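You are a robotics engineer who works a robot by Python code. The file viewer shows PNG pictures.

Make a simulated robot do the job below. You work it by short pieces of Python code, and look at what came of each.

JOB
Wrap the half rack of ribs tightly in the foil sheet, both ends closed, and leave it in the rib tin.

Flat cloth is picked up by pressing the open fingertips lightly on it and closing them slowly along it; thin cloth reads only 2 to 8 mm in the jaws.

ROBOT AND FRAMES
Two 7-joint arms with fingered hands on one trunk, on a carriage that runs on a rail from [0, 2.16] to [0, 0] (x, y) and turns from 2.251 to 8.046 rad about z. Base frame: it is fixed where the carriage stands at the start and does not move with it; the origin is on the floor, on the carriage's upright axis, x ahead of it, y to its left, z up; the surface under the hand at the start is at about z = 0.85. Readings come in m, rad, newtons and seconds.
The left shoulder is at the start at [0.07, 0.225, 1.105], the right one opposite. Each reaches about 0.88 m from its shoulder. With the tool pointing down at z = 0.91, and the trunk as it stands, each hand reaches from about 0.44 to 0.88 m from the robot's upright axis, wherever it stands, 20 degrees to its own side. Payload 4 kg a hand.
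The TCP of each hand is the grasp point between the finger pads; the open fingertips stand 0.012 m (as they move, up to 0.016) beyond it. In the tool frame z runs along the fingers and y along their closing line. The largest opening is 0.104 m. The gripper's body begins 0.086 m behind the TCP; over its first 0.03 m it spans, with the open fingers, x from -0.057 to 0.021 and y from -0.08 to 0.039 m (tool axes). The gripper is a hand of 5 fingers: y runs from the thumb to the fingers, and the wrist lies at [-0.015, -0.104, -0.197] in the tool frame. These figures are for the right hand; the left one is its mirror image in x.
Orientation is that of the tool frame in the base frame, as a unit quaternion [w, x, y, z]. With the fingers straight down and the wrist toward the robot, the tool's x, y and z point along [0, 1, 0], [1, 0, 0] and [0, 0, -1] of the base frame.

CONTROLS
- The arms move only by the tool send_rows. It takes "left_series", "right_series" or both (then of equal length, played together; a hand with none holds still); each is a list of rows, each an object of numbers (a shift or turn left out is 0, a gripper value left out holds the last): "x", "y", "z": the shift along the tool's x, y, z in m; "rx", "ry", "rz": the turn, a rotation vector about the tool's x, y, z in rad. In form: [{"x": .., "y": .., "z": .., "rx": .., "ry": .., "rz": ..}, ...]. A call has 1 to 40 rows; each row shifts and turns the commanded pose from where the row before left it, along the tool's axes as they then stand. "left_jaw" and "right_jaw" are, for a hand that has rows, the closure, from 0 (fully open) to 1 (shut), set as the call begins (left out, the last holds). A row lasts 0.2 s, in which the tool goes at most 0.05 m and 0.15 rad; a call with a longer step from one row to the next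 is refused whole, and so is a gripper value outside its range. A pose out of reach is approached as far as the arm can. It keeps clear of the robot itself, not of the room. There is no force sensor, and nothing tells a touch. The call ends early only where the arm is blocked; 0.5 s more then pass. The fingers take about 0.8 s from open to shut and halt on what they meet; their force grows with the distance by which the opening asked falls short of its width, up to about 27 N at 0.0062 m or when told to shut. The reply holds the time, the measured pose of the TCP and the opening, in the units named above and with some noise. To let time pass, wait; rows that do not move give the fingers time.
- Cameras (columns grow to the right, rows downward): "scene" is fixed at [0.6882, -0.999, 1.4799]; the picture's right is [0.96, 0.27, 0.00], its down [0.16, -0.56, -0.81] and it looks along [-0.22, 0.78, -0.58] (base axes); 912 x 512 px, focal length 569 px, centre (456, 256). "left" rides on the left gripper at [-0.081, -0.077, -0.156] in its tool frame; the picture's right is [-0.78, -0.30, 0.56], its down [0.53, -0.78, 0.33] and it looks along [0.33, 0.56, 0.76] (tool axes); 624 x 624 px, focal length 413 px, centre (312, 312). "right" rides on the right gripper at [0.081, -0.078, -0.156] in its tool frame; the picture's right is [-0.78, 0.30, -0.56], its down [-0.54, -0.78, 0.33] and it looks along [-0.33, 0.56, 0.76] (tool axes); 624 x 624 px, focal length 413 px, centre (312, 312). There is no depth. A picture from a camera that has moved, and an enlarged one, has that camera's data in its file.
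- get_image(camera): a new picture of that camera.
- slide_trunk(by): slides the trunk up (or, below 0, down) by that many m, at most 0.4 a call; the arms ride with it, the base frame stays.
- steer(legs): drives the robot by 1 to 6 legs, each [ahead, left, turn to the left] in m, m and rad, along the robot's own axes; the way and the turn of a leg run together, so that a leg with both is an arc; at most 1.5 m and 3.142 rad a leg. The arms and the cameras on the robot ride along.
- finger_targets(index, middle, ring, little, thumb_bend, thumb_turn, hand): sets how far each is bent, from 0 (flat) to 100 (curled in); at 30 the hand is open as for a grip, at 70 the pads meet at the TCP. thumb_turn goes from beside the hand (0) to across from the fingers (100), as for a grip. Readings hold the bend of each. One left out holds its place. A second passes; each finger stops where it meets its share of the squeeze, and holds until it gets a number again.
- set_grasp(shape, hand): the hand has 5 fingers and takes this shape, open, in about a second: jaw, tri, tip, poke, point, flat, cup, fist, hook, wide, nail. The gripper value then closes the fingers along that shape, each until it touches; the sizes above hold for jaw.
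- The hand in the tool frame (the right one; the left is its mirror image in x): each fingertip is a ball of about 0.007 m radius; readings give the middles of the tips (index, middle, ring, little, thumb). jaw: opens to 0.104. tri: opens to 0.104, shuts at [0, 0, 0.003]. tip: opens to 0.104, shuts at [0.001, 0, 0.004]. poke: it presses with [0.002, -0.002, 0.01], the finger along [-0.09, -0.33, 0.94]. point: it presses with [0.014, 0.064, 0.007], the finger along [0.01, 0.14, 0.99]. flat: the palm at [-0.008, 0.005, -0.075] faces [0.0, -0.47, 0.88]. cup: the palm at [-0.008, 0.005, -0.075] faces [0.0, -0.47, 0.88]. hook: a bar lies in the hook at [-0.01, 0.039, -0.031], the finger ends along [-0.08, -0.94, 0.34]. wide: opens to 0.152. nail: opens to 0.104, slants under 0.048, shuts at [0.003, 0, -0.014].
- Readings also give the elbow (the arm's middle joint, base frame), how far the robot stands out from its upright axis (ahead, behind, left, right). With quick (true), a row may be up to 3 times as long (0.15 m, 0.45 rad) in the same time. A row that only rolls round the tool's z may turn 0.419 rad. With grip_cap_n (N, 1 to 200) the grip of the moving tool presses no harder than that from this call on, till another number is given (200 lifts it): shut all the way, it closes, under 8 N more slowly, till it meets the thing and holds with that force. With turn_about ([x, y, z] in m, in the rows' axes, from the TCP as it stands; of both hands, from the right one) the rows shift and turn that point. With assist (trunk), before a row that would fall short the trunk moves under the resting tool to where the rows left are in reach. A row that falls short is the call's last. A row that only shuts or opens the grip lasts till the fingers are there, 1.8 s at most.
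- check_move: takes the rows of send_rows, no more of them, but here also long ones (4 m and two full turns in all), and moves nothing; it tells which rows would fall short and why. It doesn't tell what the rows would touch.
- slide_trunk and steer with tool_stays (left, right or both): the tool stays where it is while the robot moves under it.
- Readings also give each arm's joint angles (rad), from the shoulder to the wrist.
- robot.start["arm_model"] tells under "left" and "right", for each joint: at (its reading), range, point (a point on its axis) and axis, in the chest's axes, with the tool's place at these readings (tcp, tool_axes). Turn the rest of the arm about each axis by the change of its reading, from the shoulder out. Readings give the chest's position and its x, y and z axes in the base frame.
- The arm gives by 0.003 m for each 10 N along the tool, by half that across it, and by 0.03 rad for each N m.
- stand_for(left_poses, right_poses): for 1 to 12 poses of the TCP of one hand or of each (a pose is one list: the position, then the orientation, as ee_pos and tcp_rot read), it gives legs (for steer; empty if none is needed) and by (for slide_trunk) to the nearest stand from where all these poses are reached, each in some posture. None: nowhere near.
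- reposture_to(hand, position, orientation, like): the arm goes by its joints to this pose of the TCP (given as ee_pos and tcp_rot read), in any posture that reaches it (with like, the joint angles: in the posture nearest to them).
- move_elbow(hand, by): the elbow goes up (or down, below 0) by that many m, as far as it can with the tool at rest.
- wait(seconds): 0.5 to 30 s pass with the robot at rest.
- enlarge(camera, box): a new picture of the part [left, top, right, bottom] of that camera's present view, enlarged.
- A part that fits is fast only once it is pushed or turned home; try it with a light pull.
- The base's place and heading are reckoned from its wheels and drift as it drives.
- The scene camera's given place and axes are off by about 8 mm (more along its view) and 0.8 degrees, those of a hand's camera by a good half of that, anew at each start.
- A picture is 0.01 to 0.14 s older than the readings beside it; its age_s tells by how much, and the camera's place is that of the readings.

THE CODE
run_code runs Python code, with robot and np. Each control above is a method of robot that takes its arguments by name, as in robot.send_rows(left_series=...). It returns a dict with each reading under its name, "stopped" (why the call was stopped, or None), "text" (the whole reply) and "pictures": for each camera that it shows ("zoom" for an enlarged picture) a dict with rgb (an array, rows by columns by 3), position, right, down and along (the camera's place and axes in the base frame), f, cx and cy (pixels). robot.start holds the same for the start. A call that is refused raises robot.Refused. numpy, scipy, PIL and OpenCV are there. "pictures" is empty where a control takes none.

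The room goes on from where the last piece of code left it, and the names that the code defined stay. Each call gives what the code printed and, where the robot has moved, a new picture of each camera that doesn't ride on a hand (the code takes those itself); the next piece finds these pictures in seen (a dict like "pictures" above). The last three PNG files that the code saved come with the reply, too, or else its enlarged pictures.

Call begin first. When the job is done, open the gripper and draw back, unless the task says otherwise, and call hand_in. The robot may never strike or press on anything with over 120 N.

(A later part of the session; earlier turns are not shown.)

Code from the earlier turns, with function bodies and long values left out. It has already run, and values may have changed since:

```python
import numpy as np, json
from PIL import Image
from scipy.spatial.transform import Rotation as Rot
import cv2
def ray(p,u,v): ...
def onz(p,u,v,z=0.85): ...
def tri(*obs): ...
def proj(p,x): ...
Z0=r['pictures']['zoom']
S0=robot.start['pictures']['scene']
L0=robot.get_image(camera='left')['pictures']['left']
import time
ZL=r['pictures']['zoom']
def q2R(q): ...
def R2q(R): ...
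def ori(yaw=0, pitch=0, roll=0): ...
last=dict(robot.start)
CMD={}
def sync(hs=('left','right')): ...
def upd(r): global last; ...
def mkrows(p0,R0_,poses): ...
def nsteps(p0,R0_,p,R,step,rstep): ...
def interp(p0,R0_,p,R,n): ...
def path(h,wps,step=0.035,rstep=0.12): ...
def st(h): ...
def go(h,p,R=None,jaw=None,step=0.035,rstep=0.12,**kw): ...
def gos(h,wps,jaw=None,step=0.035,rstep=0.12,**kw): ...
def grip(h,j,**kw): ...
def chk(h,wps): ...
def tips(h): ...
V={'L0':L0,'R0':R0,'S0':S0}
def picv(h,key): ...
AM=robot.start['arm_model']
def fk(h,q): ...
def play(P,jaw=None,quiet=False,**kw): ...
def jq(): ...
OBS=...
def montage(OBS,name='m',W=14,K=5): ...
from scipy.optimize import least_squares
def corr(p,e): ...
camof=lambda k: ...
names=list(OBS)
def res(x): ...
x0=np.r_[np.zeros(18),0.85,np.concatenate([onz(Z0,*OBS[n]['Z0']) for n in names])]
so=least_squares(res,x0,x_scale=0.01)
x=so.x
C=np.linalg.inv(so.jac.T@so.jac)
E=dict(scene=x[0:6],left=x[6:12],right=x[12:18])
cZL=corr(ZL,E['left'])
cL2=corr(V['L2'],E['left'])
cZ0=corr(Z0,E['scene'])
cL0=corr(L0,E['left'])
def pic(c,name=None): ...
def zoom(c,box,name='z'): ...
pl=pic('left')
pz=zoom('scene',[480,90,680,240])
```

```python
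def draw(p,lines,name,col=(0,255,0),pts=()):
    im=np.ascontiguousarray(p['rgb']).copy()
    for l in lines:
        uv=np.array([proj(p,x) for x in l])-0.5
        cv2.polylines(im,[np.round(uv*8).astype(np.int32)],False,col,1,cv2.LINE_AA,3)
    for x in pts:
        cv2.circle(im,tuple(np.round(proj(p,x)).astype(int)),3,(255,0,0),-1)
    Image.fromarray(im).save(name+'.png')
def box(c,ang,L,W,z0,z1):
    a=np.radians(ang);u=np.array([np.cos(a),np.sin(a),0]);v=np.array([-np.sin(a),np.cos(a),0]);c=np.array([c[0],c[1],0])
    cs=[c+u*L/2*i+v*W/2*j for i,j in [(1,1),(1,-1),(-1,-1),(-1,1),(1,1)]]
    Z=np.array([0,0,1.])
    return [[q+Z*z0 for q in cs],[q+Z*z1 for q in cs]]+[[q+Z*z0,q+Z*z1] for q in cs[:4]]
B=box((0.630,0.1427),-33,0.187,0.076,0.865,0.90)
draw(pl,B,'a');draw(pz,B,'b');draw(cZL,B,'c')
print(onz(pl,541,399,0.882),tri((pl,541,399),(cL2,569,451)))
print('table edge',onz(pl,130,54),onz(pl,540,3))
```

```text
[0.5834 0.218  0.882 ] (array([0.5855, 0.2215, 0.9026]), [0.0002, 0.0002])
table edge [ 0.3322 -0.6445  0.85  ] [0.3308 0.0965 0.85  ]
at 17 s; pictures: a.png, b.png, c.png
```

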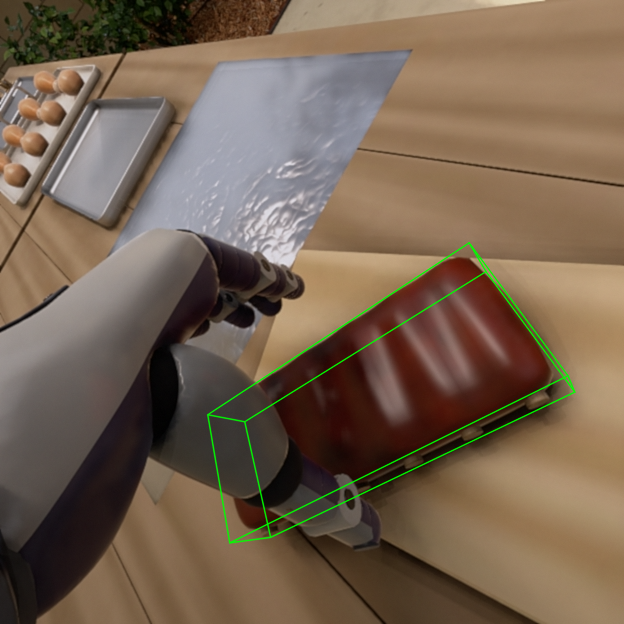

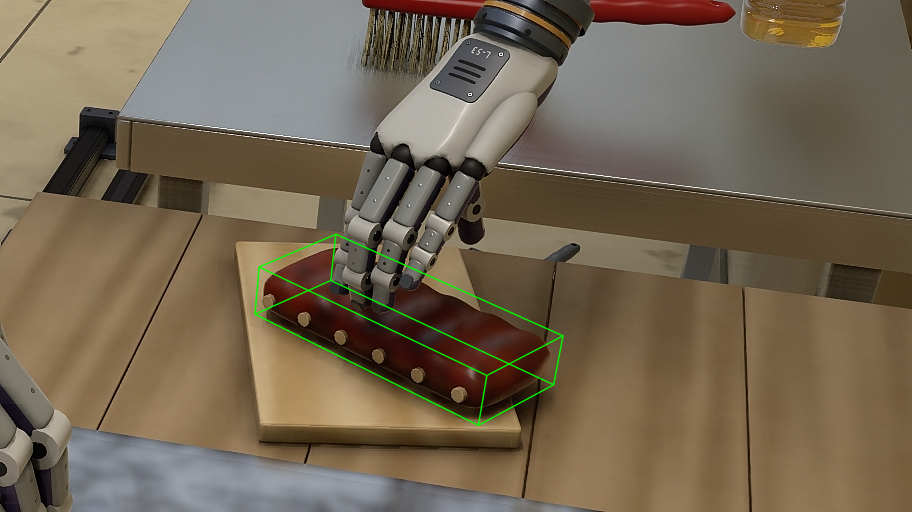

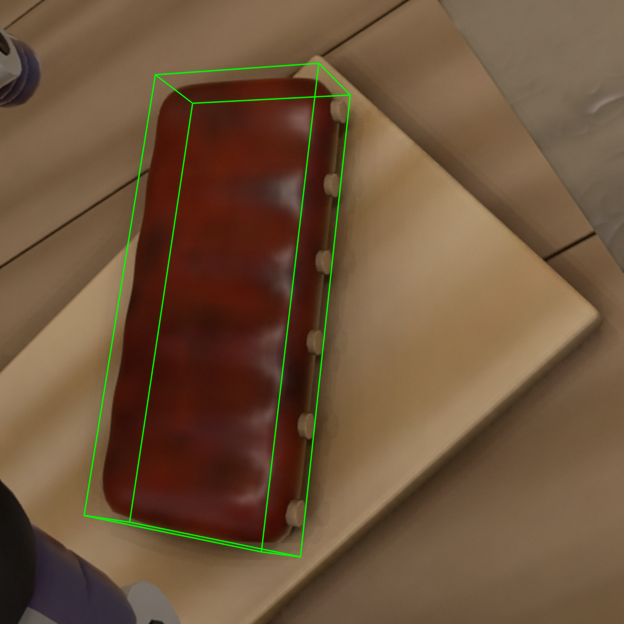

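```python
go('left',[0.6267,0.145,0.883],ori(-123),step=0.015)
print(tips('left'))
grip('left',1.0,grip_cap_n=20)
print(tips('left'))
go('left',[0.6267,0.145,0.92],ori(-123),step=0.01)
pl=pic('left');pz=zoom('scene',[480,90,680,240])
```

```text
NOTE ["left joints allow a turn about the tool's z of: [0.349, -4.538]"]
left t 18.5 pos [0.626  0.1467 0.8819] err [-0.0007  0.0017 -0.0011] roterr [ 0.2 -0.1 -0. ] w 0.104 bend [30.0, 30.0, 30.0, 30.0, 30.0, 97.0] stop None
[[0.5888 0.1005 0.8785]
 [0.6032 0.0912 0.8776]
 [0.6169 0.0813 0.8816]
 [0.6316 0.0745 0.9005]
 [0.6584 0.1962 0.8806]]
NOTE ["left joints allow a turn about the tool's z of: [0.349, -4.538]"]
left t 20.3 pos [0.6263 0.1471 0.882 ] err [-0.0004  0.0021 -0.001 ] roterr [0.3 0.  0.1] w 0.0773 bend [37.0, 37.0, 38.0, 40.0, 45.0, 99.0] stop None
[[0.5933 0.1092 0.8782]
 [0.6076 0.0992 0.878 ]
 [0.6221 0.0904 0.8823]
 [0.6362 0.0843 0.8959]
 [0.6484 0.182  0.8789]]
NOTE ["left joints allow a turn about the tool's z of: [0.349, -4.712]"]
left t 21.5 pos [0.6283 0.1462 0.9159] err [ 0.0016  0.0012 -0.0041] roterr [ 0.2 -0.1 -0. ] w 0.0778 bend [37.0, 38.0, 38.0, 41.0, 45.0, 99.0] stop None
at 22 s; pictures: scene, left.png, z.png
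```

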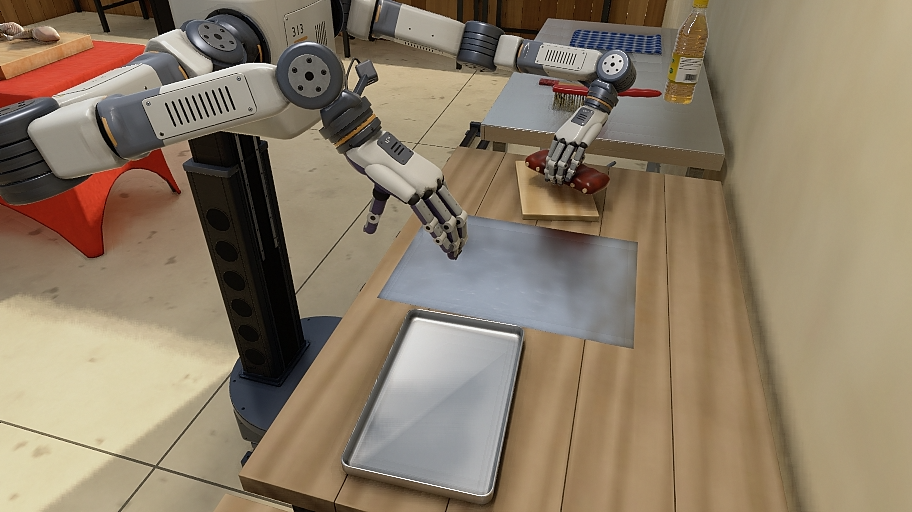

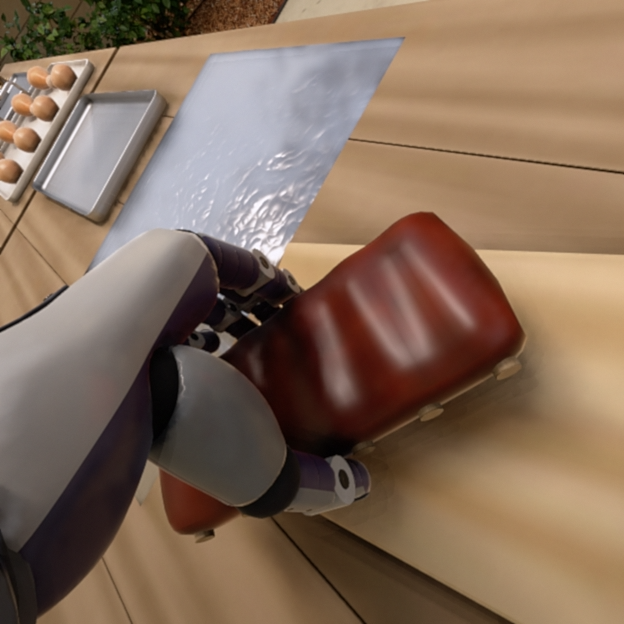

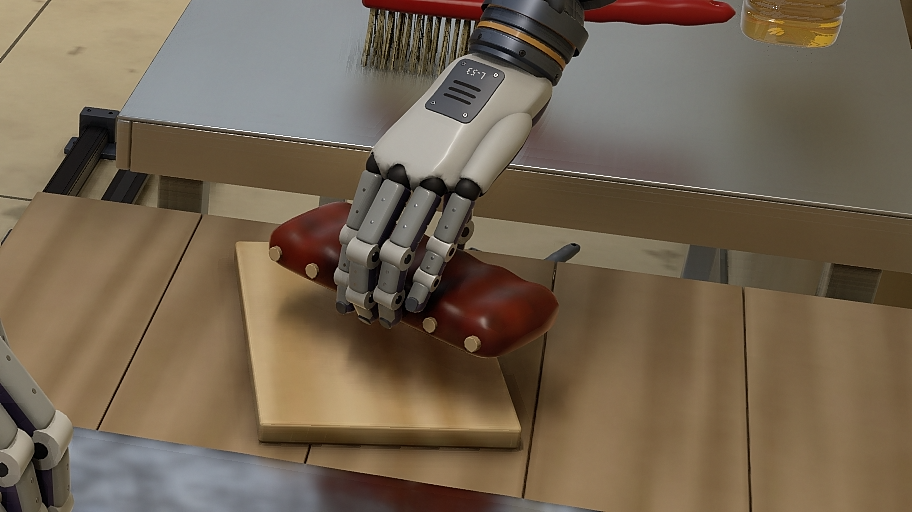

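```python
def play(P,jaw=None,quiet=False,**kw):
    n=max(len(v) for v in P.values())
    P={h:v+[v[-1]]*(n-len(v)) for h,v in P.items()}
    for i in range(0,n,40):
        a=dict(kw)
        for h in P:
            a[h+'_series']=mkrows(*CMD[h],P[h][i:i+40])
            if jaw and h in jaw: a[h+'_jaw']=float(jaw[h])
        r=upd(robot.send_rows(**a))
        for h in P: CMD[h]=P[h][i:i+40][-1]
        odd=[l for l in r['text'].split('\n') if not l.startswith(('t:','left_','right_','trunk travel','robot x','stands out','chest')) and 'joints allow' not in l]
        if odd: print('NOTE',odd)
        if r['stopped'] or 'out of reach' in r['text']:
            print('STOPPED',r['stopped']); 
            for h in P: st(h)
            sync(list(P)); raise RuntimeError('stopped')
    if not quiet:
        for h in P: st(h)
    return r
gos('left',[([0.62,0.12,0.935],ori(-120)),([0.576,-0.1455,0.93],ori(-90))],step=0.02)
go('left',[0.576,-0.1455,0.885],ori(-90),step=0.012)
pl=pic('left','');pz=zoom('scene',[360,130,680,360],'')
B=box((0.580,-0.1455),0,0.187,0.076,0.863,0.898)
draw(pl,B,'a');draw(pz,B,'b')
```

```text
left t 25.2 pos [ 0.5751 -0.1451  0.9272] err [-0.0009  0.0004 -0.0028] roterr [0.2 0.2 0.1] w 0.0778 bend [37.0, 37.0, 38.0, 42.0, 45.0, 99.0] stop None
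left t 26.7 pos [ 0.5752 -0.1449  0.8822] err [-0.0008  0.0006 -0.0028] roterr [0.1 0.1 0.1] w 0.0778 bend [37.0, 37.0, 38.0, 42.0, 45.0, 99.0] stop None
at 27 s; pictures: scene, a.png, b.png
```

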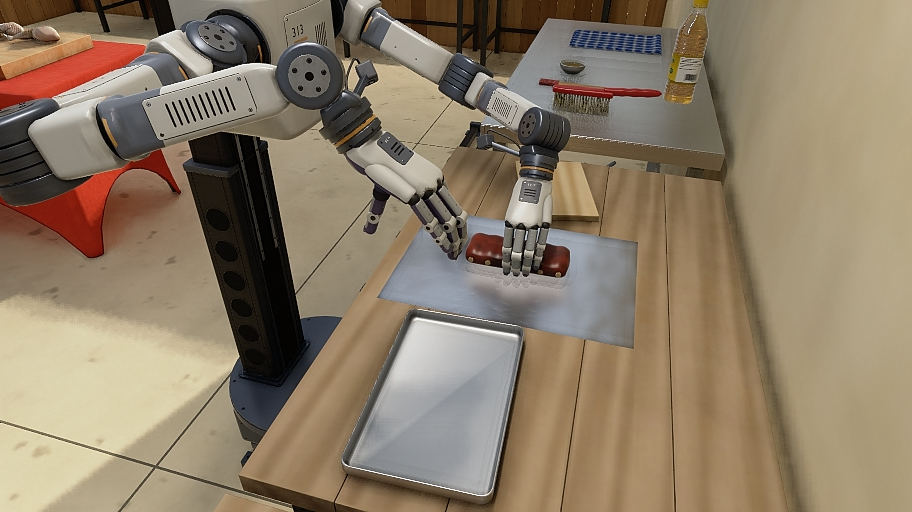

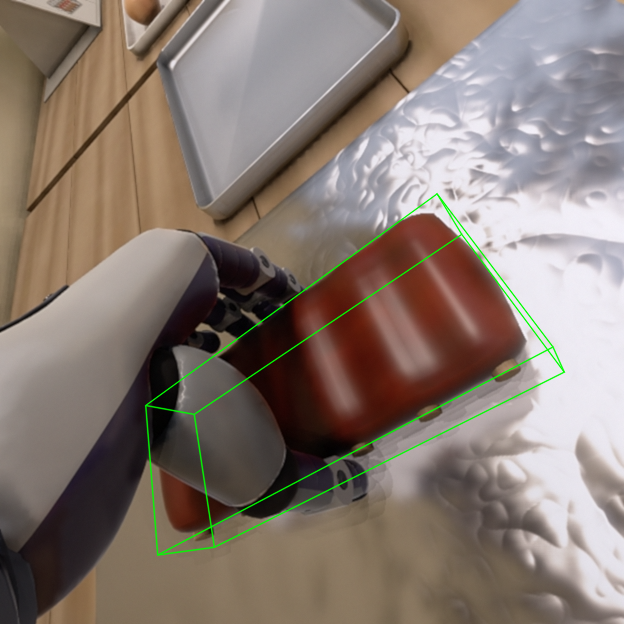

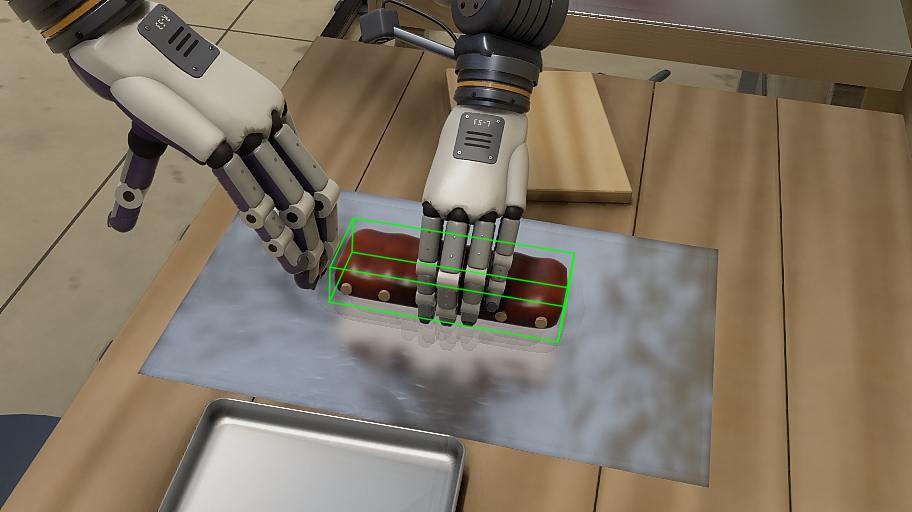

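```python
go('left',[0.5765,-0.144,0.8705],ori(-90),step=0.005)
grip('left',0.12)
print(tips('left'))
go('left',[0.5765,-0.144,0.96],ori(-90),step=0.02)
go('left',[0.60,0.0,1.0],ori(-90))
pl=pic('left');pz=zoom('scene',[360,130,680,360],'')
B=box((0.580,-0.1455),0,0.187,0.076,0.85,0.885)
draw(pz,B,'b')
```

```text
left t 27.7 pos [ 0.577  -0.1428  0.8682] err [ 0.0005  0.0012 -0.0023] roterr [0.1 0.1 0.1] w 0.0769 bend [37.0, 38.0, 38.0, 42.0, 45.0, 99.0] stop None
left t 29.1 pos [ 0.5772 -0.1425  0.8681] err [ 0.0007  0.0015 -0.0024] roterr [-0.   0.1  0.1] w 0.0948 bend [32.0, 35.0, 35.0, 35.0, 34.0, 98.0] stop None
[[ 0.5715 -0.1989  0.8637]
 [ 0.5878 -0.1951  0.8643]
 [ 0.6046 -0.1956  0.8679]
 [ 0.6207 -0.1951  0.8849]
 [ 0.5765 -0.0897  0.8657]]
left t 30.6 pos [ 0.577  -0.1427  0.9596] err [ 0.0005  0.0013 -0.0004] roterr [-0.   0.2  0.1] w 0.0921 bend [35.0, 35.0, 35.0, 35.0, 35.0, 98.0] stop None
left t 32.3 pos [0.6017 0.0015 0.9978] err [ 0.0017  0.0015 -0.0022] roterr [-0.   0.1  0.1] w 0.0921 bend [35.0, 35.0, 35.0, 35.0, 35.0, 98.0] stop None
at 32 s; pictures: scene, left.png, b.png
```

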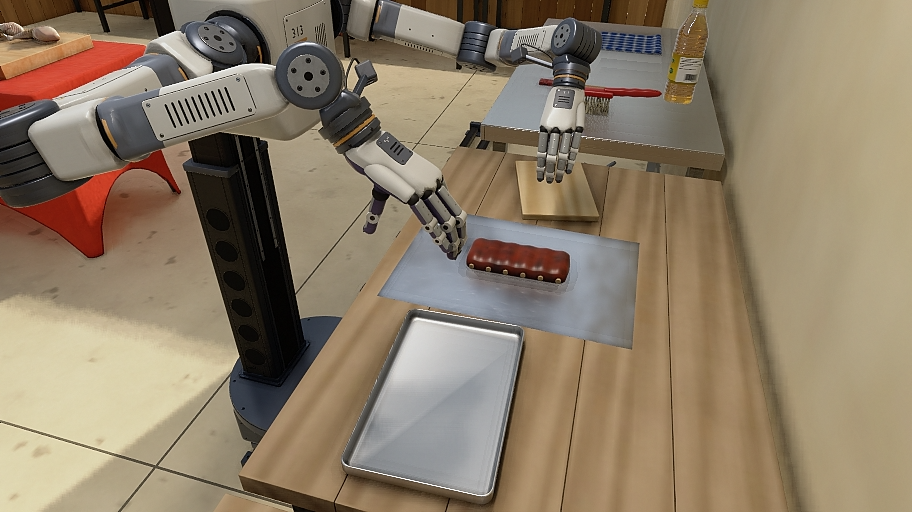

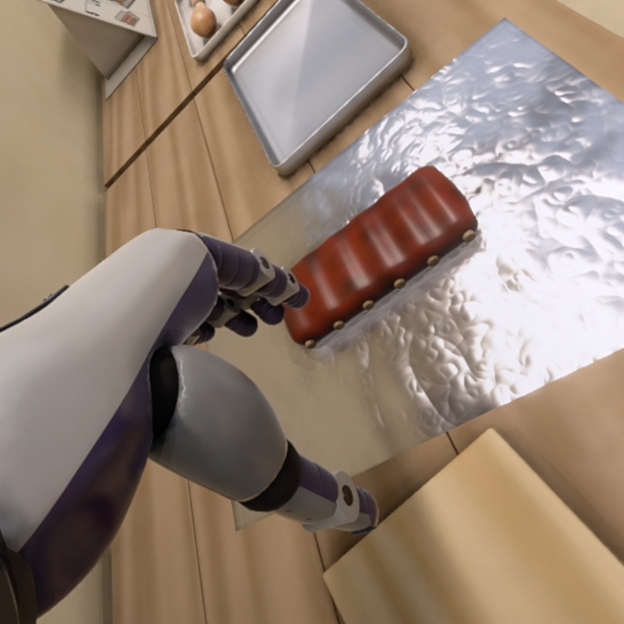

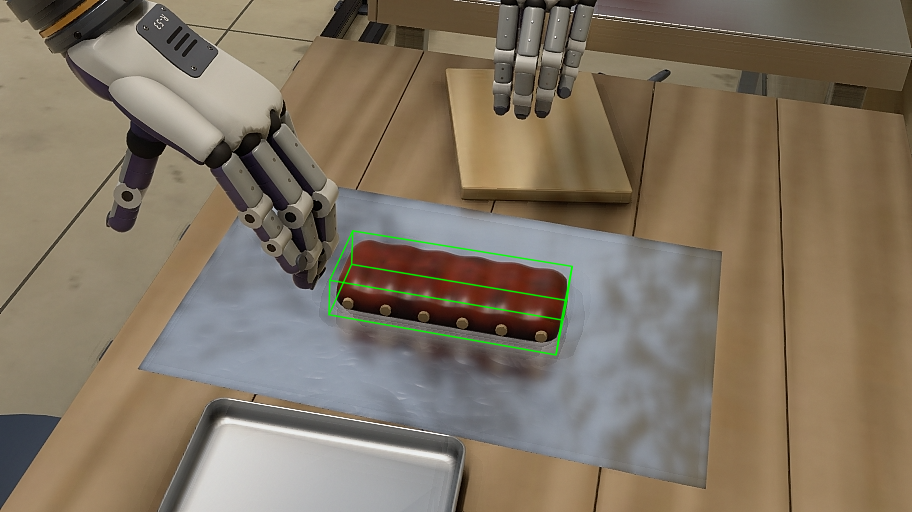

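```python
TJ={}
for j in [0.0,0.3,0.5,0.6,0.7,0.8,0.9,1.0]:
    play({'left':[CMD['left']]*3},{'left':j},quiet=True)
    TJ[j]=np.array(last['left_fingertips']);print(j,last['left_grip_width'],last['left_bend'],TJ[j][:,1:].round(4).tolist())
grip('left',0.55)
for uv in [(721,252),(706,488),(139,368)]: print(onz(pz,*uv))
print(onz(pl,235,531),onz(pl,504,18),onz(pl,445,432),onz(pl,623,349),onz(pl,490,429,0.865))
pz=zoom('scene',[440,220,600,310])
```

```text
0.0 0.096 [31.0, 30.0, 30.0, 31.0, 34.0, 97.0] [[0.0583, 0.0029], [0.0598, 0.0042], [0.0603, -0.0003], [0.0562, -0.0182], [-0.0601, 0.0005]]
0.3 0.0724 [42.0, 42.0, 42.0, 42.0, 43.0, 99.0] [[0.0437, 0.0038], [0.0441, 0.004], [0.0441, 0.0005], [0.0455, -0.0134], [-0.0433, 0.0036]]
0.5 0.0524 [50.0, 50.0, 50.0, 50.0, 50.0, 100.0] [[0.0319, 0.003], [0.0323, 0.0038], [0.0333, 0.0004], [0.0351, -0.0128], [-0.0337, 0.0036]]
0.6 0.0417 [54.0, 54.0, 54.0, 54.0, 54.0, 100.0] [[0.0273, 0.0039], [0.0277, 0.004], [0.0288, 0.0], [0.0296, -0.0112], [-0.029, 0.0031]]
0.7 0.0314 [59.0, 58.0, 58.0, 58.0, 58.0, 100.0] [[0.0224, 0.0037], [0.0225, 0.0041], [0.0233, -0.0003], [0.0262, -0.012], [-0.0228, 0.0026]]
0.8 0.0187 [62.0, 62.0, 62.0, 62.0, 62.0, 100.0] [[0.0168, 0.0036], [0.0173, 0.0036], [0.0172, -0.0001], [0.0202, -0.0122], [-0.0178, 0.0035]]
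0.9 0.01 [66.0, 66.0, 66.0, 66.0, 66.0, 100.0] [[0.0119, 0.0042], [0.0117, 0.0044], [0.0127, -0.0002], [0.0137, -0.0125], [-0.0129, 0.0029]]
1.0 0.0 [70.0, 71.0, 71.0, 71.0, 73.0, 100.0] [[0.004, 0.004], [0.0015, 0.0026], [0.0039, 0.0014], [0.0058, -0.0121], [-0.0018, 0.0006]]
left t 47.9 pos [0.6016 0.0015 0.9978] err [ 0.0016  0.0015 -0.0022] roterr [0.1 0.1 0.1] w 0.0458 bend [52.0, 52.0, 52.0, 52.0, 52.0, 100.0] stop None
[0.7976 0.005  0.85  ]
[ 0.7924 -0.3032  0.85  ]
[ 0.3622 -0.2922  0.85  ]
[0.8008 0.0051 0.85  ] [ 0.3631 -0.2977  0.85  ] [0.5917 0.0095 0.85  ] [0.4707 0.0126 0.85  ] [0.5612 0.0236 0.865 ]
at 48 s; pictures: scene, z.png
```

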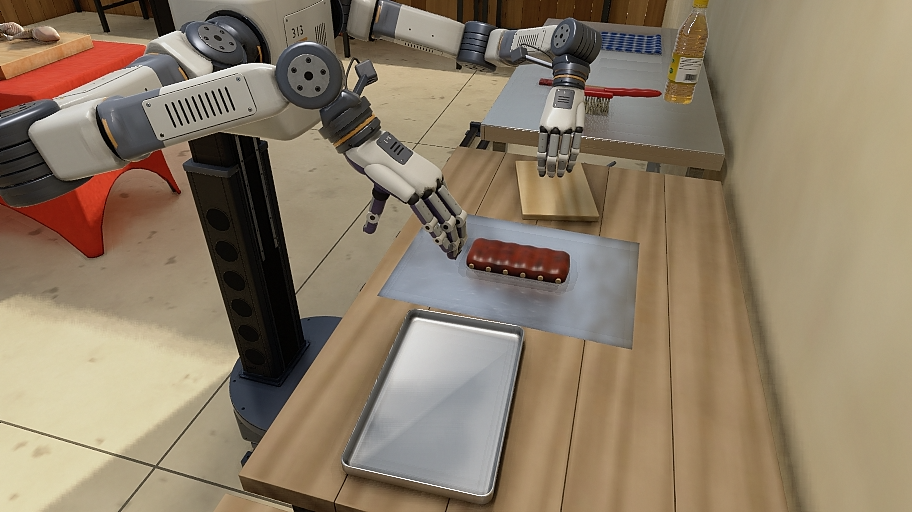

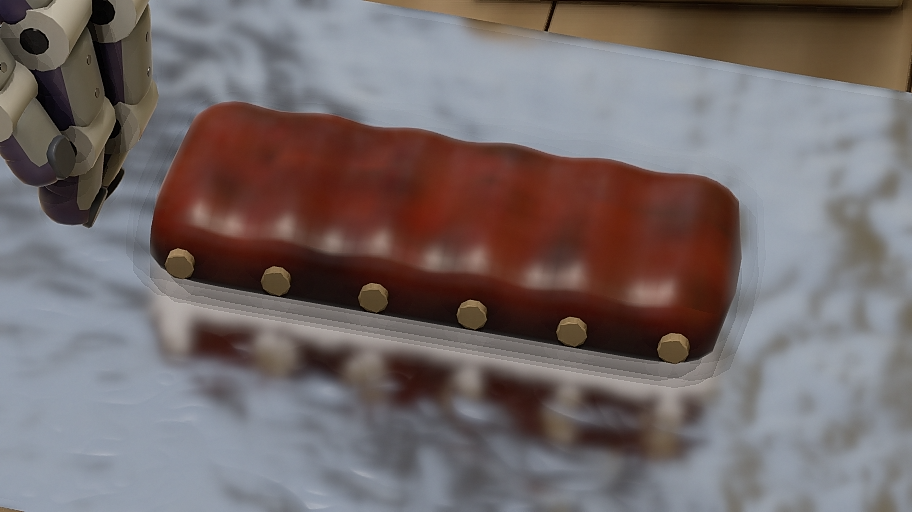

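```python
def chestT():
    return np.array(last['chest position']),np.array(last['chest axes']).T
def ik(h,p,R,q0,w=0.01,chest=None):
    c,A=chestT() if chest is None else chest
    pl_=A.T@(np.array(p)-c);Rl=Rot.from_matrix(A.T)*R
    rg=np.array(AM[h]['range']);q0=np.clip(q0,rg[:,0]+1e-3,rg[:,1]-1e-3)
    def f(q):
        pp,RR,_=fk(h,q);return np.r_[(pp-pl_)*10,(Rl.inv()*RR).as_rotvec()*2,w*(q-q0)]
    s=least_squares(f,q0,bounds=(rg[:,0],rg[:,1]))
    return s.x.round(2),round(float(np.linalg.norm(s.fun[:6])),3),(A@fk(h,s.x)[2][3]+c).round(2)
for q0 in ([0.9,1.0,-0.66,2.0,1.38,-1.22,0.5],[0.9,1.0,-0.66,2.0,-1.76,1.22,-2.6],[0.9,1.0,-0.66,2.0,-1.76,1.22,2.6]):
    print(q0)
    for p,y in [([0.48,-0.42,1.08],0),([0.5,-0.35,1.0],45),([0.58,-0.27,0.87],90),([0.58,-0.1,0.9],90),([0.45,-0.15,0.9],0),([0.75,-0.15,0.9],0),([0.58,-0.47,0.9],-20)]:
        print(p,y,ik('right',p,ori(y),q0))
```

```text
[0.9, 1.0, -0.66, 2.0, 1.38, -1.22, 0.5]
[0.48, -0.42, 1.08] 0 (array([ 0.9 ,  1.56, -0.65,  2.04,  1.38, -1.23,  0.51]), 0.0, array([ 0.09, -0.56,  1.2 ]))
[0.5, -0.35, 1.0] 45 (array([ 0.72,  1.32, -0.59,  1.88,  1.66, -1.15, -0.37]), 0.0, array([ 0.14, -0.55,  1.14]))
[0.58, -0.27, 0.87] 90 (array([ 0.88,  0.72, -0.73,  1.23,  1.61, -1.51, -1.29]), 0.0, array([ 0.28, -0.44,  1.04]))
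[0.58, -0.1, 0.9] 90 (array([ 0.98,  0.5 , -0.89,  1.38,  1.5 , -1.4 , -0.93]), 0.0, array([ 0.33, -0.38,  1.04]))
[0.45, -0.15, 0.9] 0 (array([ 0.67,  0.78, -0.96,  2.32,  0.44, -1.65,  1.14]), 0.0, array([ 0.24, -0.45,  1.01]))
[0.75, -0.15, 0.9] 0 (array([ 1.15,  0.36, -1.06,  1.07,  0.68, -1.14,  0.65]), 0.0, array([ 0.37, -0.33,  1.07]))
[0.58, -0.47, 0.9] -20 (array([ 0.68,  1.19, -0.74,  1.66,  0.84, -1.09,  0.79]), 0.0, array([ 0.17, -0.54,  1.1 ]))
[0.9, 1.0, -0.66, 2.0, -1.76, 1.22, -2.6]
[0.48, -0.42, 1.08] 0 (array([ 0.9 ,  1.56, -0.65,  2.04, -1.77,  1.23, -2.63]), 0.0, array([ 0.09, -0.56,  1.2 ]))
[0.5, -0.35, 1.0] 45 (array([ 2.43,  1.31, -2.57,  2.08, -1.68,  0.73, -3.  ]), 0.523, array([ 0.15, -0.55,  1.26]))
[0.58, -0.27, 0.87] 90 (array([ 1.88,  0.86, -2.57,  1.79, -2.27,  0.01, -3.  ]), 1.124, array([ 0.29, -0.48,  1.25]))
[0.58, -0.1, 0.9] 90 (array([ 1.99,  0.46, -2.57,  1.8 , -1.86,  0.01, -3.  ]), 0.785, array([ 0.36, -0.37,  1.31]))
[0.45, -0.15, 0.9] 0 (array([ 0.68,  0.78, -0.97,  2.32, -2.7 ,  1.64, -1.99]), 0.0, array([ 0.24, -0.45,  1.01]))
[0.75, -0.15, 0.9] 0 (array([ 1.15,  0.36, -1.07,  1.07, -2.46,  1.14, -2.49]), 0.0, array([ 0.37, -0.33,  1.08]))
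[0.58, -0.47, 0.9] -20 (array([ 0.69,  1.19, -0.75,  1.66, -2.3 ,  1.09, -2.34]), 0.0, array([ 0.17, -0.54,  1.1 ]))
[0.9, 1.0, -0.66, 2.0, -1.76, 1.22, 2.6]
[0.48, -0.42, 1.08] 0 (array([ 0.54,  0.55,  0.44,  2.07, -2.47,  2.01,  3.  ]), 0.313, array([ 0.23, -0.41,  0.96]))
[0.5, -0.35, 1.0] 45 (array([ 0.74,  1.33, -0.61,  1.88, -1.48,  1.15,  2.77]), 0.0, array([ 0.14, -0.55,  1.14]))
[0.58, -0.27, 0.87] 90 (array([ 0.88,  0.73, -0.74,  1.23, -1.53,  1.51,  1.85]), 0.0, array([ 0.28, -0.44,  1.04]))
[0.58, -0.1, 0.9] 90 (array([ 0.97,  0.5 , -0.87,  1.38, -1.65,  1.41,  2.21]), 0.0, array([ 0.33, -0.37,  1.04]))
[0.45, -0.15, 0.9] 0 (array([ 1.15,  0.9 , -1.5 ,  2.32,  0.57, -1.47,  1.45]), 0.0, array([ 0.28, -0.48,  1.11]))
[0.75, -0.15, 0.9] 0 (array([ 0.91,  0.03, -0.08,  1.  , -2.86,  1.26,  3.  ]), 0.513, array([ 0.35, -0.23,  1.01]))
[0.58, -0.47, 0.9] -20 (array([ 0.46,  0.35,  0.42,  1.64, -2.86,  1.55,  3.  ]), 0.215, array([ 0.23, -0.35,  0.92]))
at 48 s; pictures: none, as the robot has not moved
```

```python
def repost(h,p,R,like):
    q,_,_=ik(h,p,R,like)
    r=upd(robot.reposture_to(hand=h,position=[float(v) for v in p],orientation=R2q(R),like=[float(v) for v in q]))
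    CMD[h]=(np.array(p,float),R);st(h);jq()
repost('right',[0.48,-0.42,1.08],ori(20),[0.9,1.3,-0.66,2.0,1.38,-1.22,0.5])
go('right',[0.46,-0.33,1.02],ori(50))
pr=pic('right')
```

```text
right t 53.4 pos [ 0.4794 -0.4197  1.0794] err [-0.0006  0.0003 -0.0006] roterr [ 0.1 -0.1 -0.1] w 0.1036 bend [30.0, 30.0, 30.0, 30.0, 30.0, 97.0] stop None
left [1.264, 0.316, -1.051, 1.251, 1.587, -1.382, -0.756] elbow [0.3854, 0.3155, 1.1119]
right [0.941, 1.571, -0.707, 1.936, 1.639, -1.143, 0.023] elbow [0.0863, -0.5648, 1.2064]
chest [-0.0005, -0.0018, 1.2016] [-0.0005, -0.0031, -0.006]
right t 54.9 pos [ 0.4595 -0.3297  1.0202] err [-0.0005  0.0003  0.0002] roterr [ 0.1 -0.1 -0. ] w 0.1036 bend [30.0, 30.0, 30.0, 30.0, 30.0, 97.0] stop None
at 55 s; pictures: scene, right.png
```

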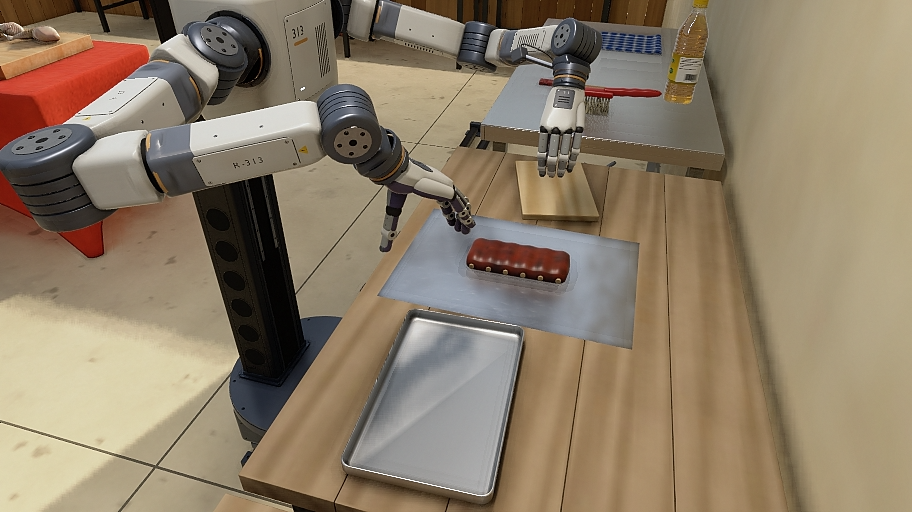

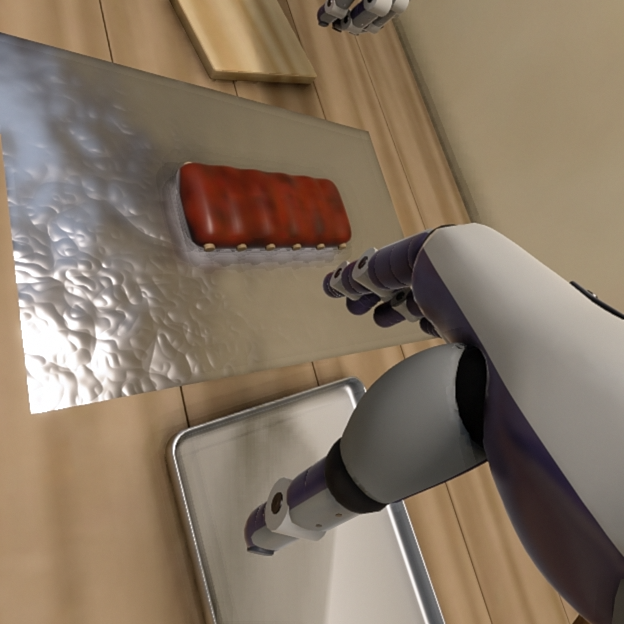

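```python
def brief(h):
    p=np.array(last[h+'_ee_pos']);T=tips(h)
    print('cmd',CMD[h][0],'err',(p-CMD[h][0]).round(4),'rot',np.degrees((CMD[h][1].inv()*q2R(last[h+'_tcp_rot'])).as_rotvec()).round(1),'w',last[h+'_grip_width'],'tipz',T[:,2].round(4),last[h+'_bend'])
go('left',[0.574,-0.0315,0.885],ori(-90),step=0.025)
for z in [0.872,0.868,0.865,0.863,0.861,0.859]:
    go('left',[0.574,-0.0315,z],ori(-90),step=0.004,quiet=True);brief('left')
print(tips('left'))
pl=pic('left');pr=pic('right')
```

```text
left t 56.5 pos [ 0.5738 -0.032   0.8824] err [-0.0002 -0.0005 -0.0026] roterr [0.1 0.1 0.1] w 0.0459 bend [52.0, 52.0, 52.0, 52.0, 52.0, 100.0] stop None
cmd [ 0.574  -0.0315  0.872 ] err [ 0.0006  0.0026 -0.002 ] rot [-0.   0.1  0.1] w 0.0459 tipz [0.8656 0.8662 0.8698 0.8822 0.867 ] [52.0, 52.0, 52.0, 52.0, 52.0, 100.0]
cmd [ 0.574  -0.0315  0.868 ] err [ 0.      0.0009 -0.0002] rot [-0.   0.1  0.1] w 0.0459 tipz [0.8634 0.864  0.8676 0.88   0.8648] [52.0, 52.0, 52.0, 52.0, 52.0, 100.0]
cmd [ 0.574  -0.0315  0.865 ] err [ 0.0002  0.0023 -0.0036] rot [0.1 0.1 0.1] w 0.0459 tipz [0.8569 0.8576 0.8611 0.8735 0.8585] [52.0, 52.0, 52.0, 52.0, 52.0, 100.0]
cmd [ 0.574  -0.0315  0.863 ] err [ 0.0007  0.0003 -0.0004] rot [-0.   0.2  0.1] w 0.0458 tipz [0.8587 0.8588 0.8624 0.8749 0.8596] [52.0, 52.0, 52.0, 52.0, 52.0, 100.0]
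cmd [ 0.574  -0.0315  0.861 ] err [0.0005 0.0007 0.0014] rot [-0.2  0.3  0.2] w 0.0457 tipz [0.8586 0.8588 0.8624 0.8749 0.8593] [52.0, 52.0, 52.0, 52.0, 52.0, 100.0]
cmd [ 0.574  -0.0315  0.859 ] err [0.0005 0.0004 0.0032] rot [-0.3  0.5  0.2] w 0.0463 tipz [0.8584 0.8587 0.8623 0.8748 0.859 ] [52.0, 52.0, 52.0, 52.0, 52.0, 100.0]
[[ 0.5686 -0.062   0.8584]
 [ 0.5849 -0.0607  0.8587]
 [ 0.6027 -0.0627  0.8623]
 [ 0.6181 -0.0638  0.8748]
 [ 0.5751 -0.0005  0.859 ]]
at 60 s; pictures: scene, left.png, right.png
```

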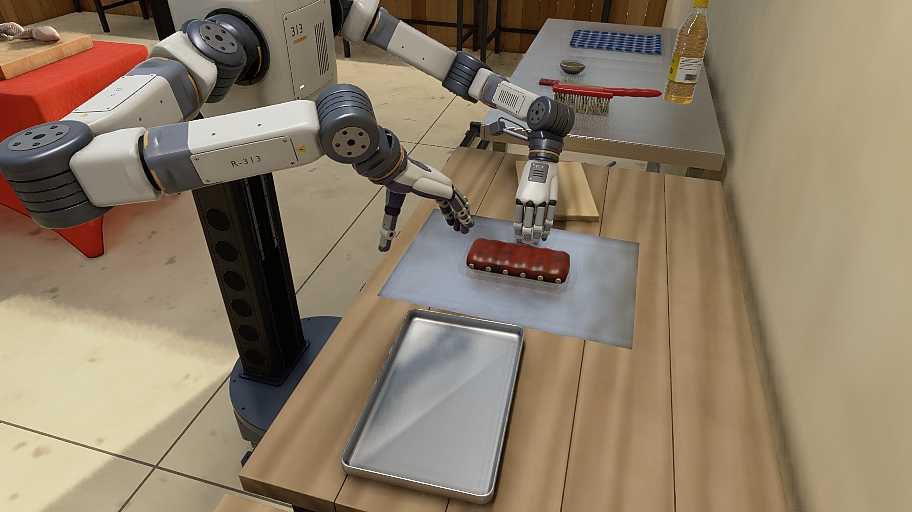

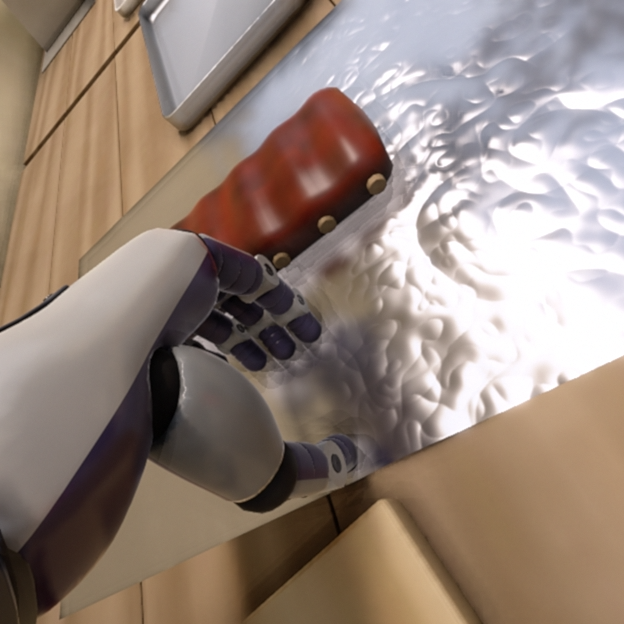

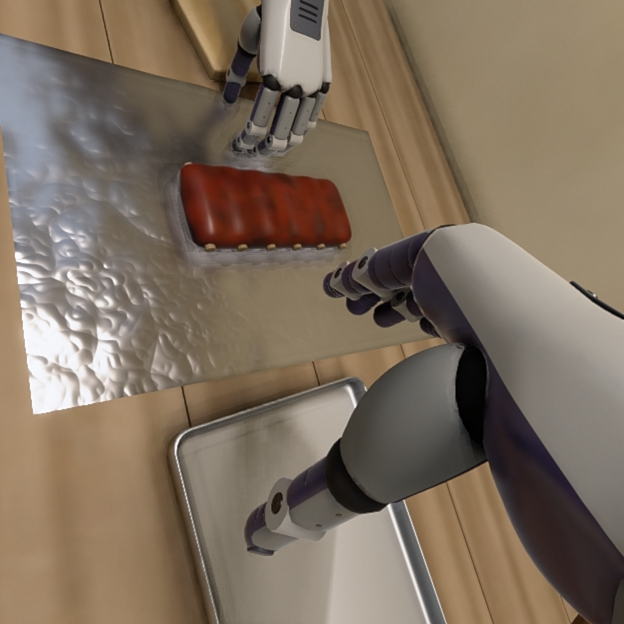

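```python
t0=time.time()
y=-0.0315
for j in [0.62,0.69,0.76]:
    y-=0.0036
    play({'left':[(np.array([0.574,y,0.8603]),ori(-90))]},{'left':j},quiet=True);brief('left')
print(tips('left'),time.time()-t0)
pl=pic('left');pr=pic('right');pz=zoom('scene',[440,180,640,300])
```

```text
cmd [ 0.574  -0.0351  0.8603] err [-0.0001 -0.0003  0.0005] rot [-0.   0.2  0.2] w 0.031 tipz [0.8593 0.8584 0.8606 0.8729 0.864 ] [65.0, 59.0, 58.0, 58.0, 86.0, 100.0]
cmd [ 0.574  -0.0387  0.8603] err [-0.0002  0.0017  0.0017] rot [-0.   0.3  0.2] w 0.0309 tipz [0.8581 0.8585 0.8603 0.8742 0.859 ] [60.0, 58.0, 58.0, 58.0, 58.0, 100.0]
cmd [ 0.574  -0.0423  0.8603] err [-0.0002  0.0029 -0.0013] rot [-0.   0.2  0.1] w 0.0215 tipz [0.8568 0.8559 0.8582 0.8711 0.8622] [69.0, 65.0, 63.0, 63.0, 82.0, 100.0]
[[ 0.5673 -0.0517  0.8568]
 [ 0.5847 -0.0556  0.8559]
 [ 0.6023 -0.055   0.8582]
 [ 0.6167 -0.0575  0.8711]
 [ 0.5718 -0.0382  0.8622]] 24.63116478919983
at 63 s; pictures: scene, left.png, right.png, z.png
```

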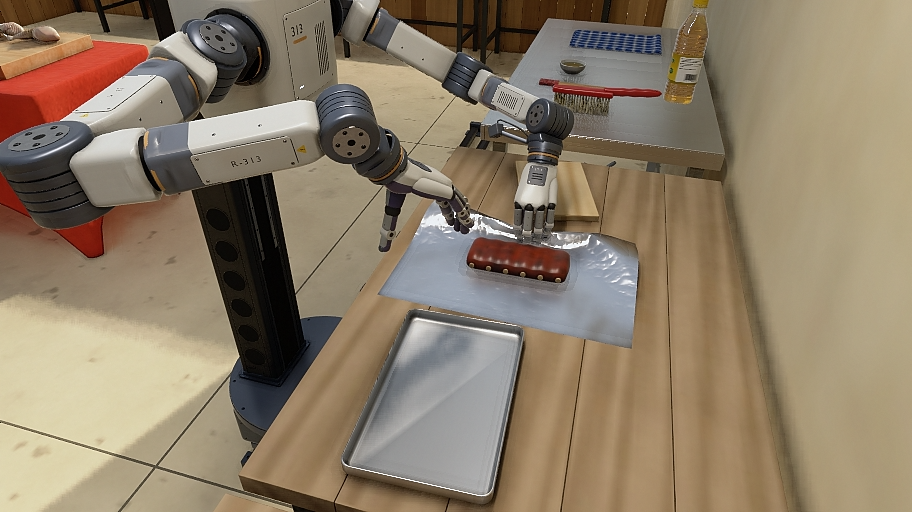

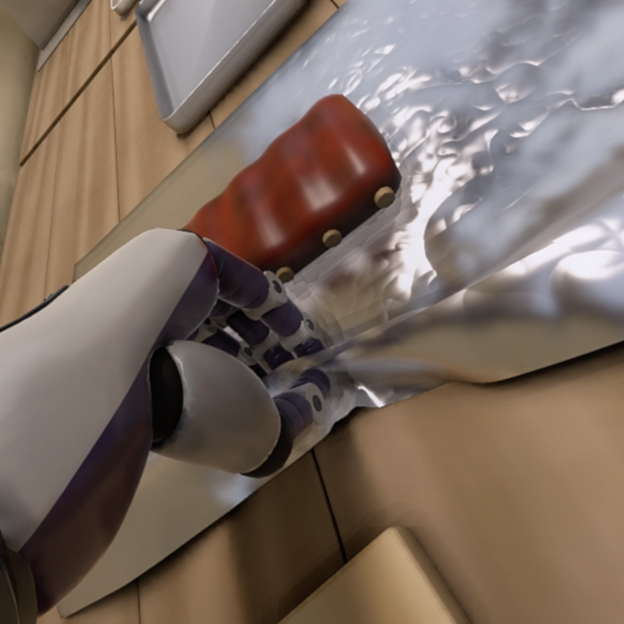

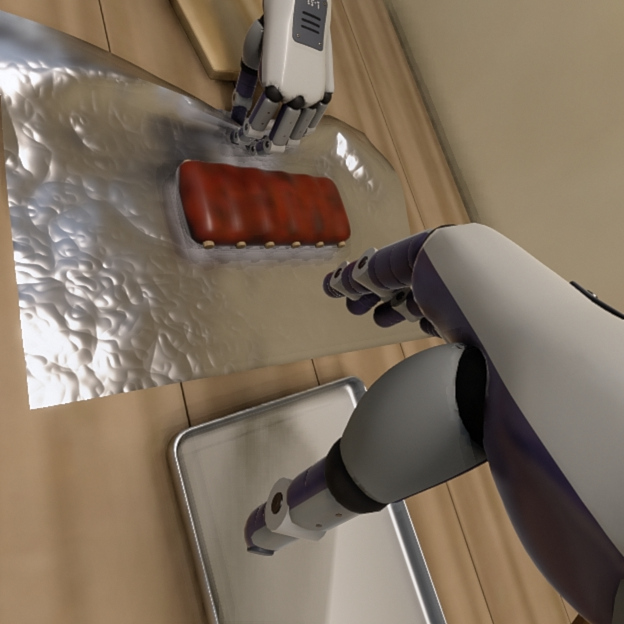

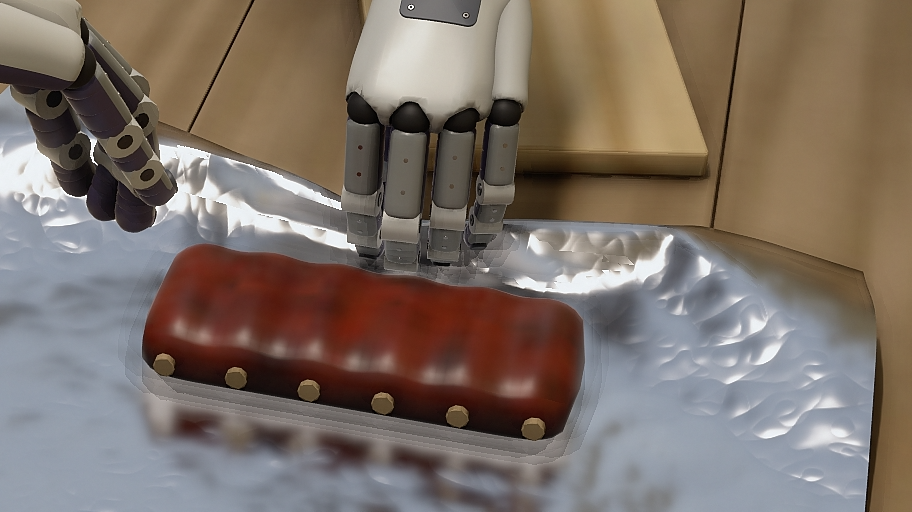

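```python
t0=time.time()
play({'left':[(np.array([0.574,-0.044,0.862]),ori(-90))]},{'left':1.0},quiet=True,grip_cap_n=8);brief('left')
print(tips('left'))
gos('left',[([0.574,-0.047,0.877],None),([0.574,-0.056,0.893],None)],step=0.008,quiet=True);brief('left')
print(tips('left'),time.time()-t0)
pl=pic('left');pr=pic('right');pz=zoom('scene',[400,170,660,320])
```

```text
cmd [ 0.574 -0.044  0.862] err [-0.0011  0.0016  0.0003] rot [-0.1  0.3  0.2] w 0.0115 tipz [0.8594 0.8597 0.8612 0.8744 0.8615] [70.0, 66.0, 68.0, 69.0, 65.0, 100.0]
[[ 0.5674 -0.0517  0.8594]
 [ 0.5838 -0.0559  0.8597]
 [ 0.6011 -0.0519  0.8612]
 [ 0.6151 -0.0544  0.8744]
 [ 0.5713 -0.038   0.8615]]
cmd [ 0.574 -0.056  0.893] err [-0.0005  0.0012 -0.0018] rot [-0.   0.2  0.2] w 0.007 tipz [0.8876 0.8881 0.89   0.9036 0.8901] [70.0, 70.0, 70.0, 70.0, 68.0, 100.0]
[[ 0.5674 -0.0625  0.8876]
 [ 0.5844 -0.064   0.8881]
 [ 0.6008 -0.0611  0.89  ]
 [ 0.6156 -0.0631  0.9036]
 [ 0.5733 -0.0495  0.8901]] 22.66039800643921
at 66 s; pictures: scene, left.png, right.png, z.png
```

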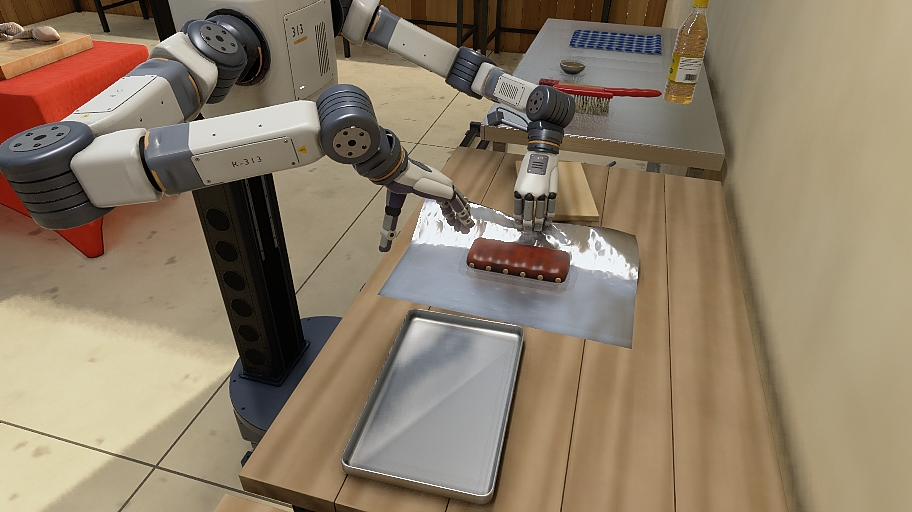

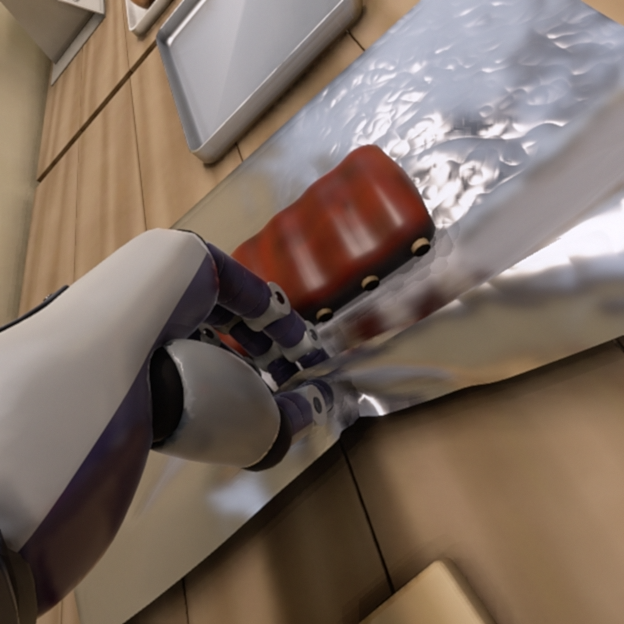

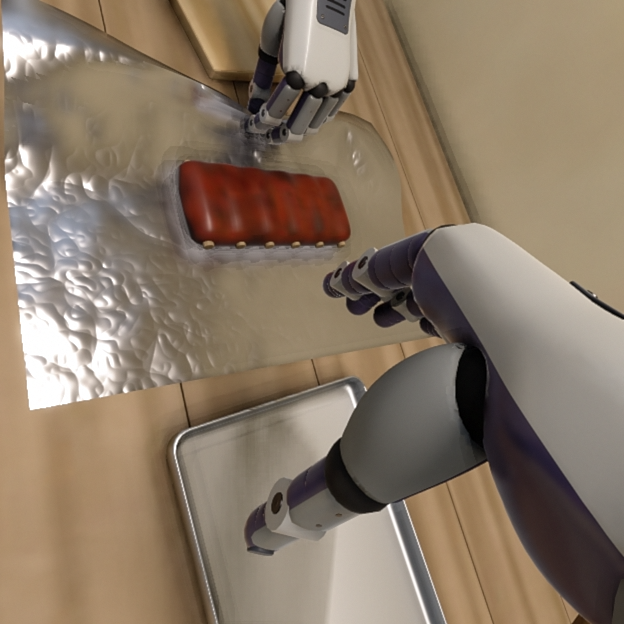

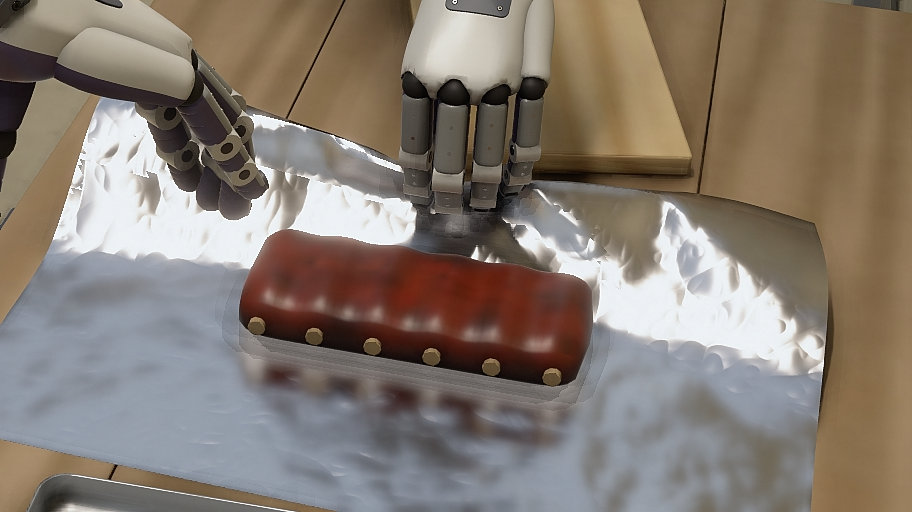

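```python
t0=time.time()
gos('left',[([0.574,-0.075,0.908],None),([0.574,-0.098,0.915],None),([0.574,-0.115,0.912],None)],step=0.008,quiet=True);brief('left')
print(tips('left'),time.time()-t0)
pl=pic('left');pr=pic('right');pz=zoom('scene',[400,170,660,320])
```

```text
cmd [ 0.574 -0.115  0.912] err [-0.0003  0.0009 -0.0033] rot [-0.   0.2  0.2] w 0.0071 tipz [0.9051 0.9071 0.9075 0.9211 0.9076] [70.0, 70.0, 70.0, 70.0, 68.0, 100.0]
[[ 0.5676 -0.1218  0.9051]
 [ 0.5845 -0.123   0.9071]
 [ 0.601  -0.1204  0.9075]
 [ 0.6158 -0.1224  0.9211]
 [ 0.5735 -0.1088  0.9076]] 22.559601545333862
at 69 s; pictures: scene, left.png, right.png, z.png
```

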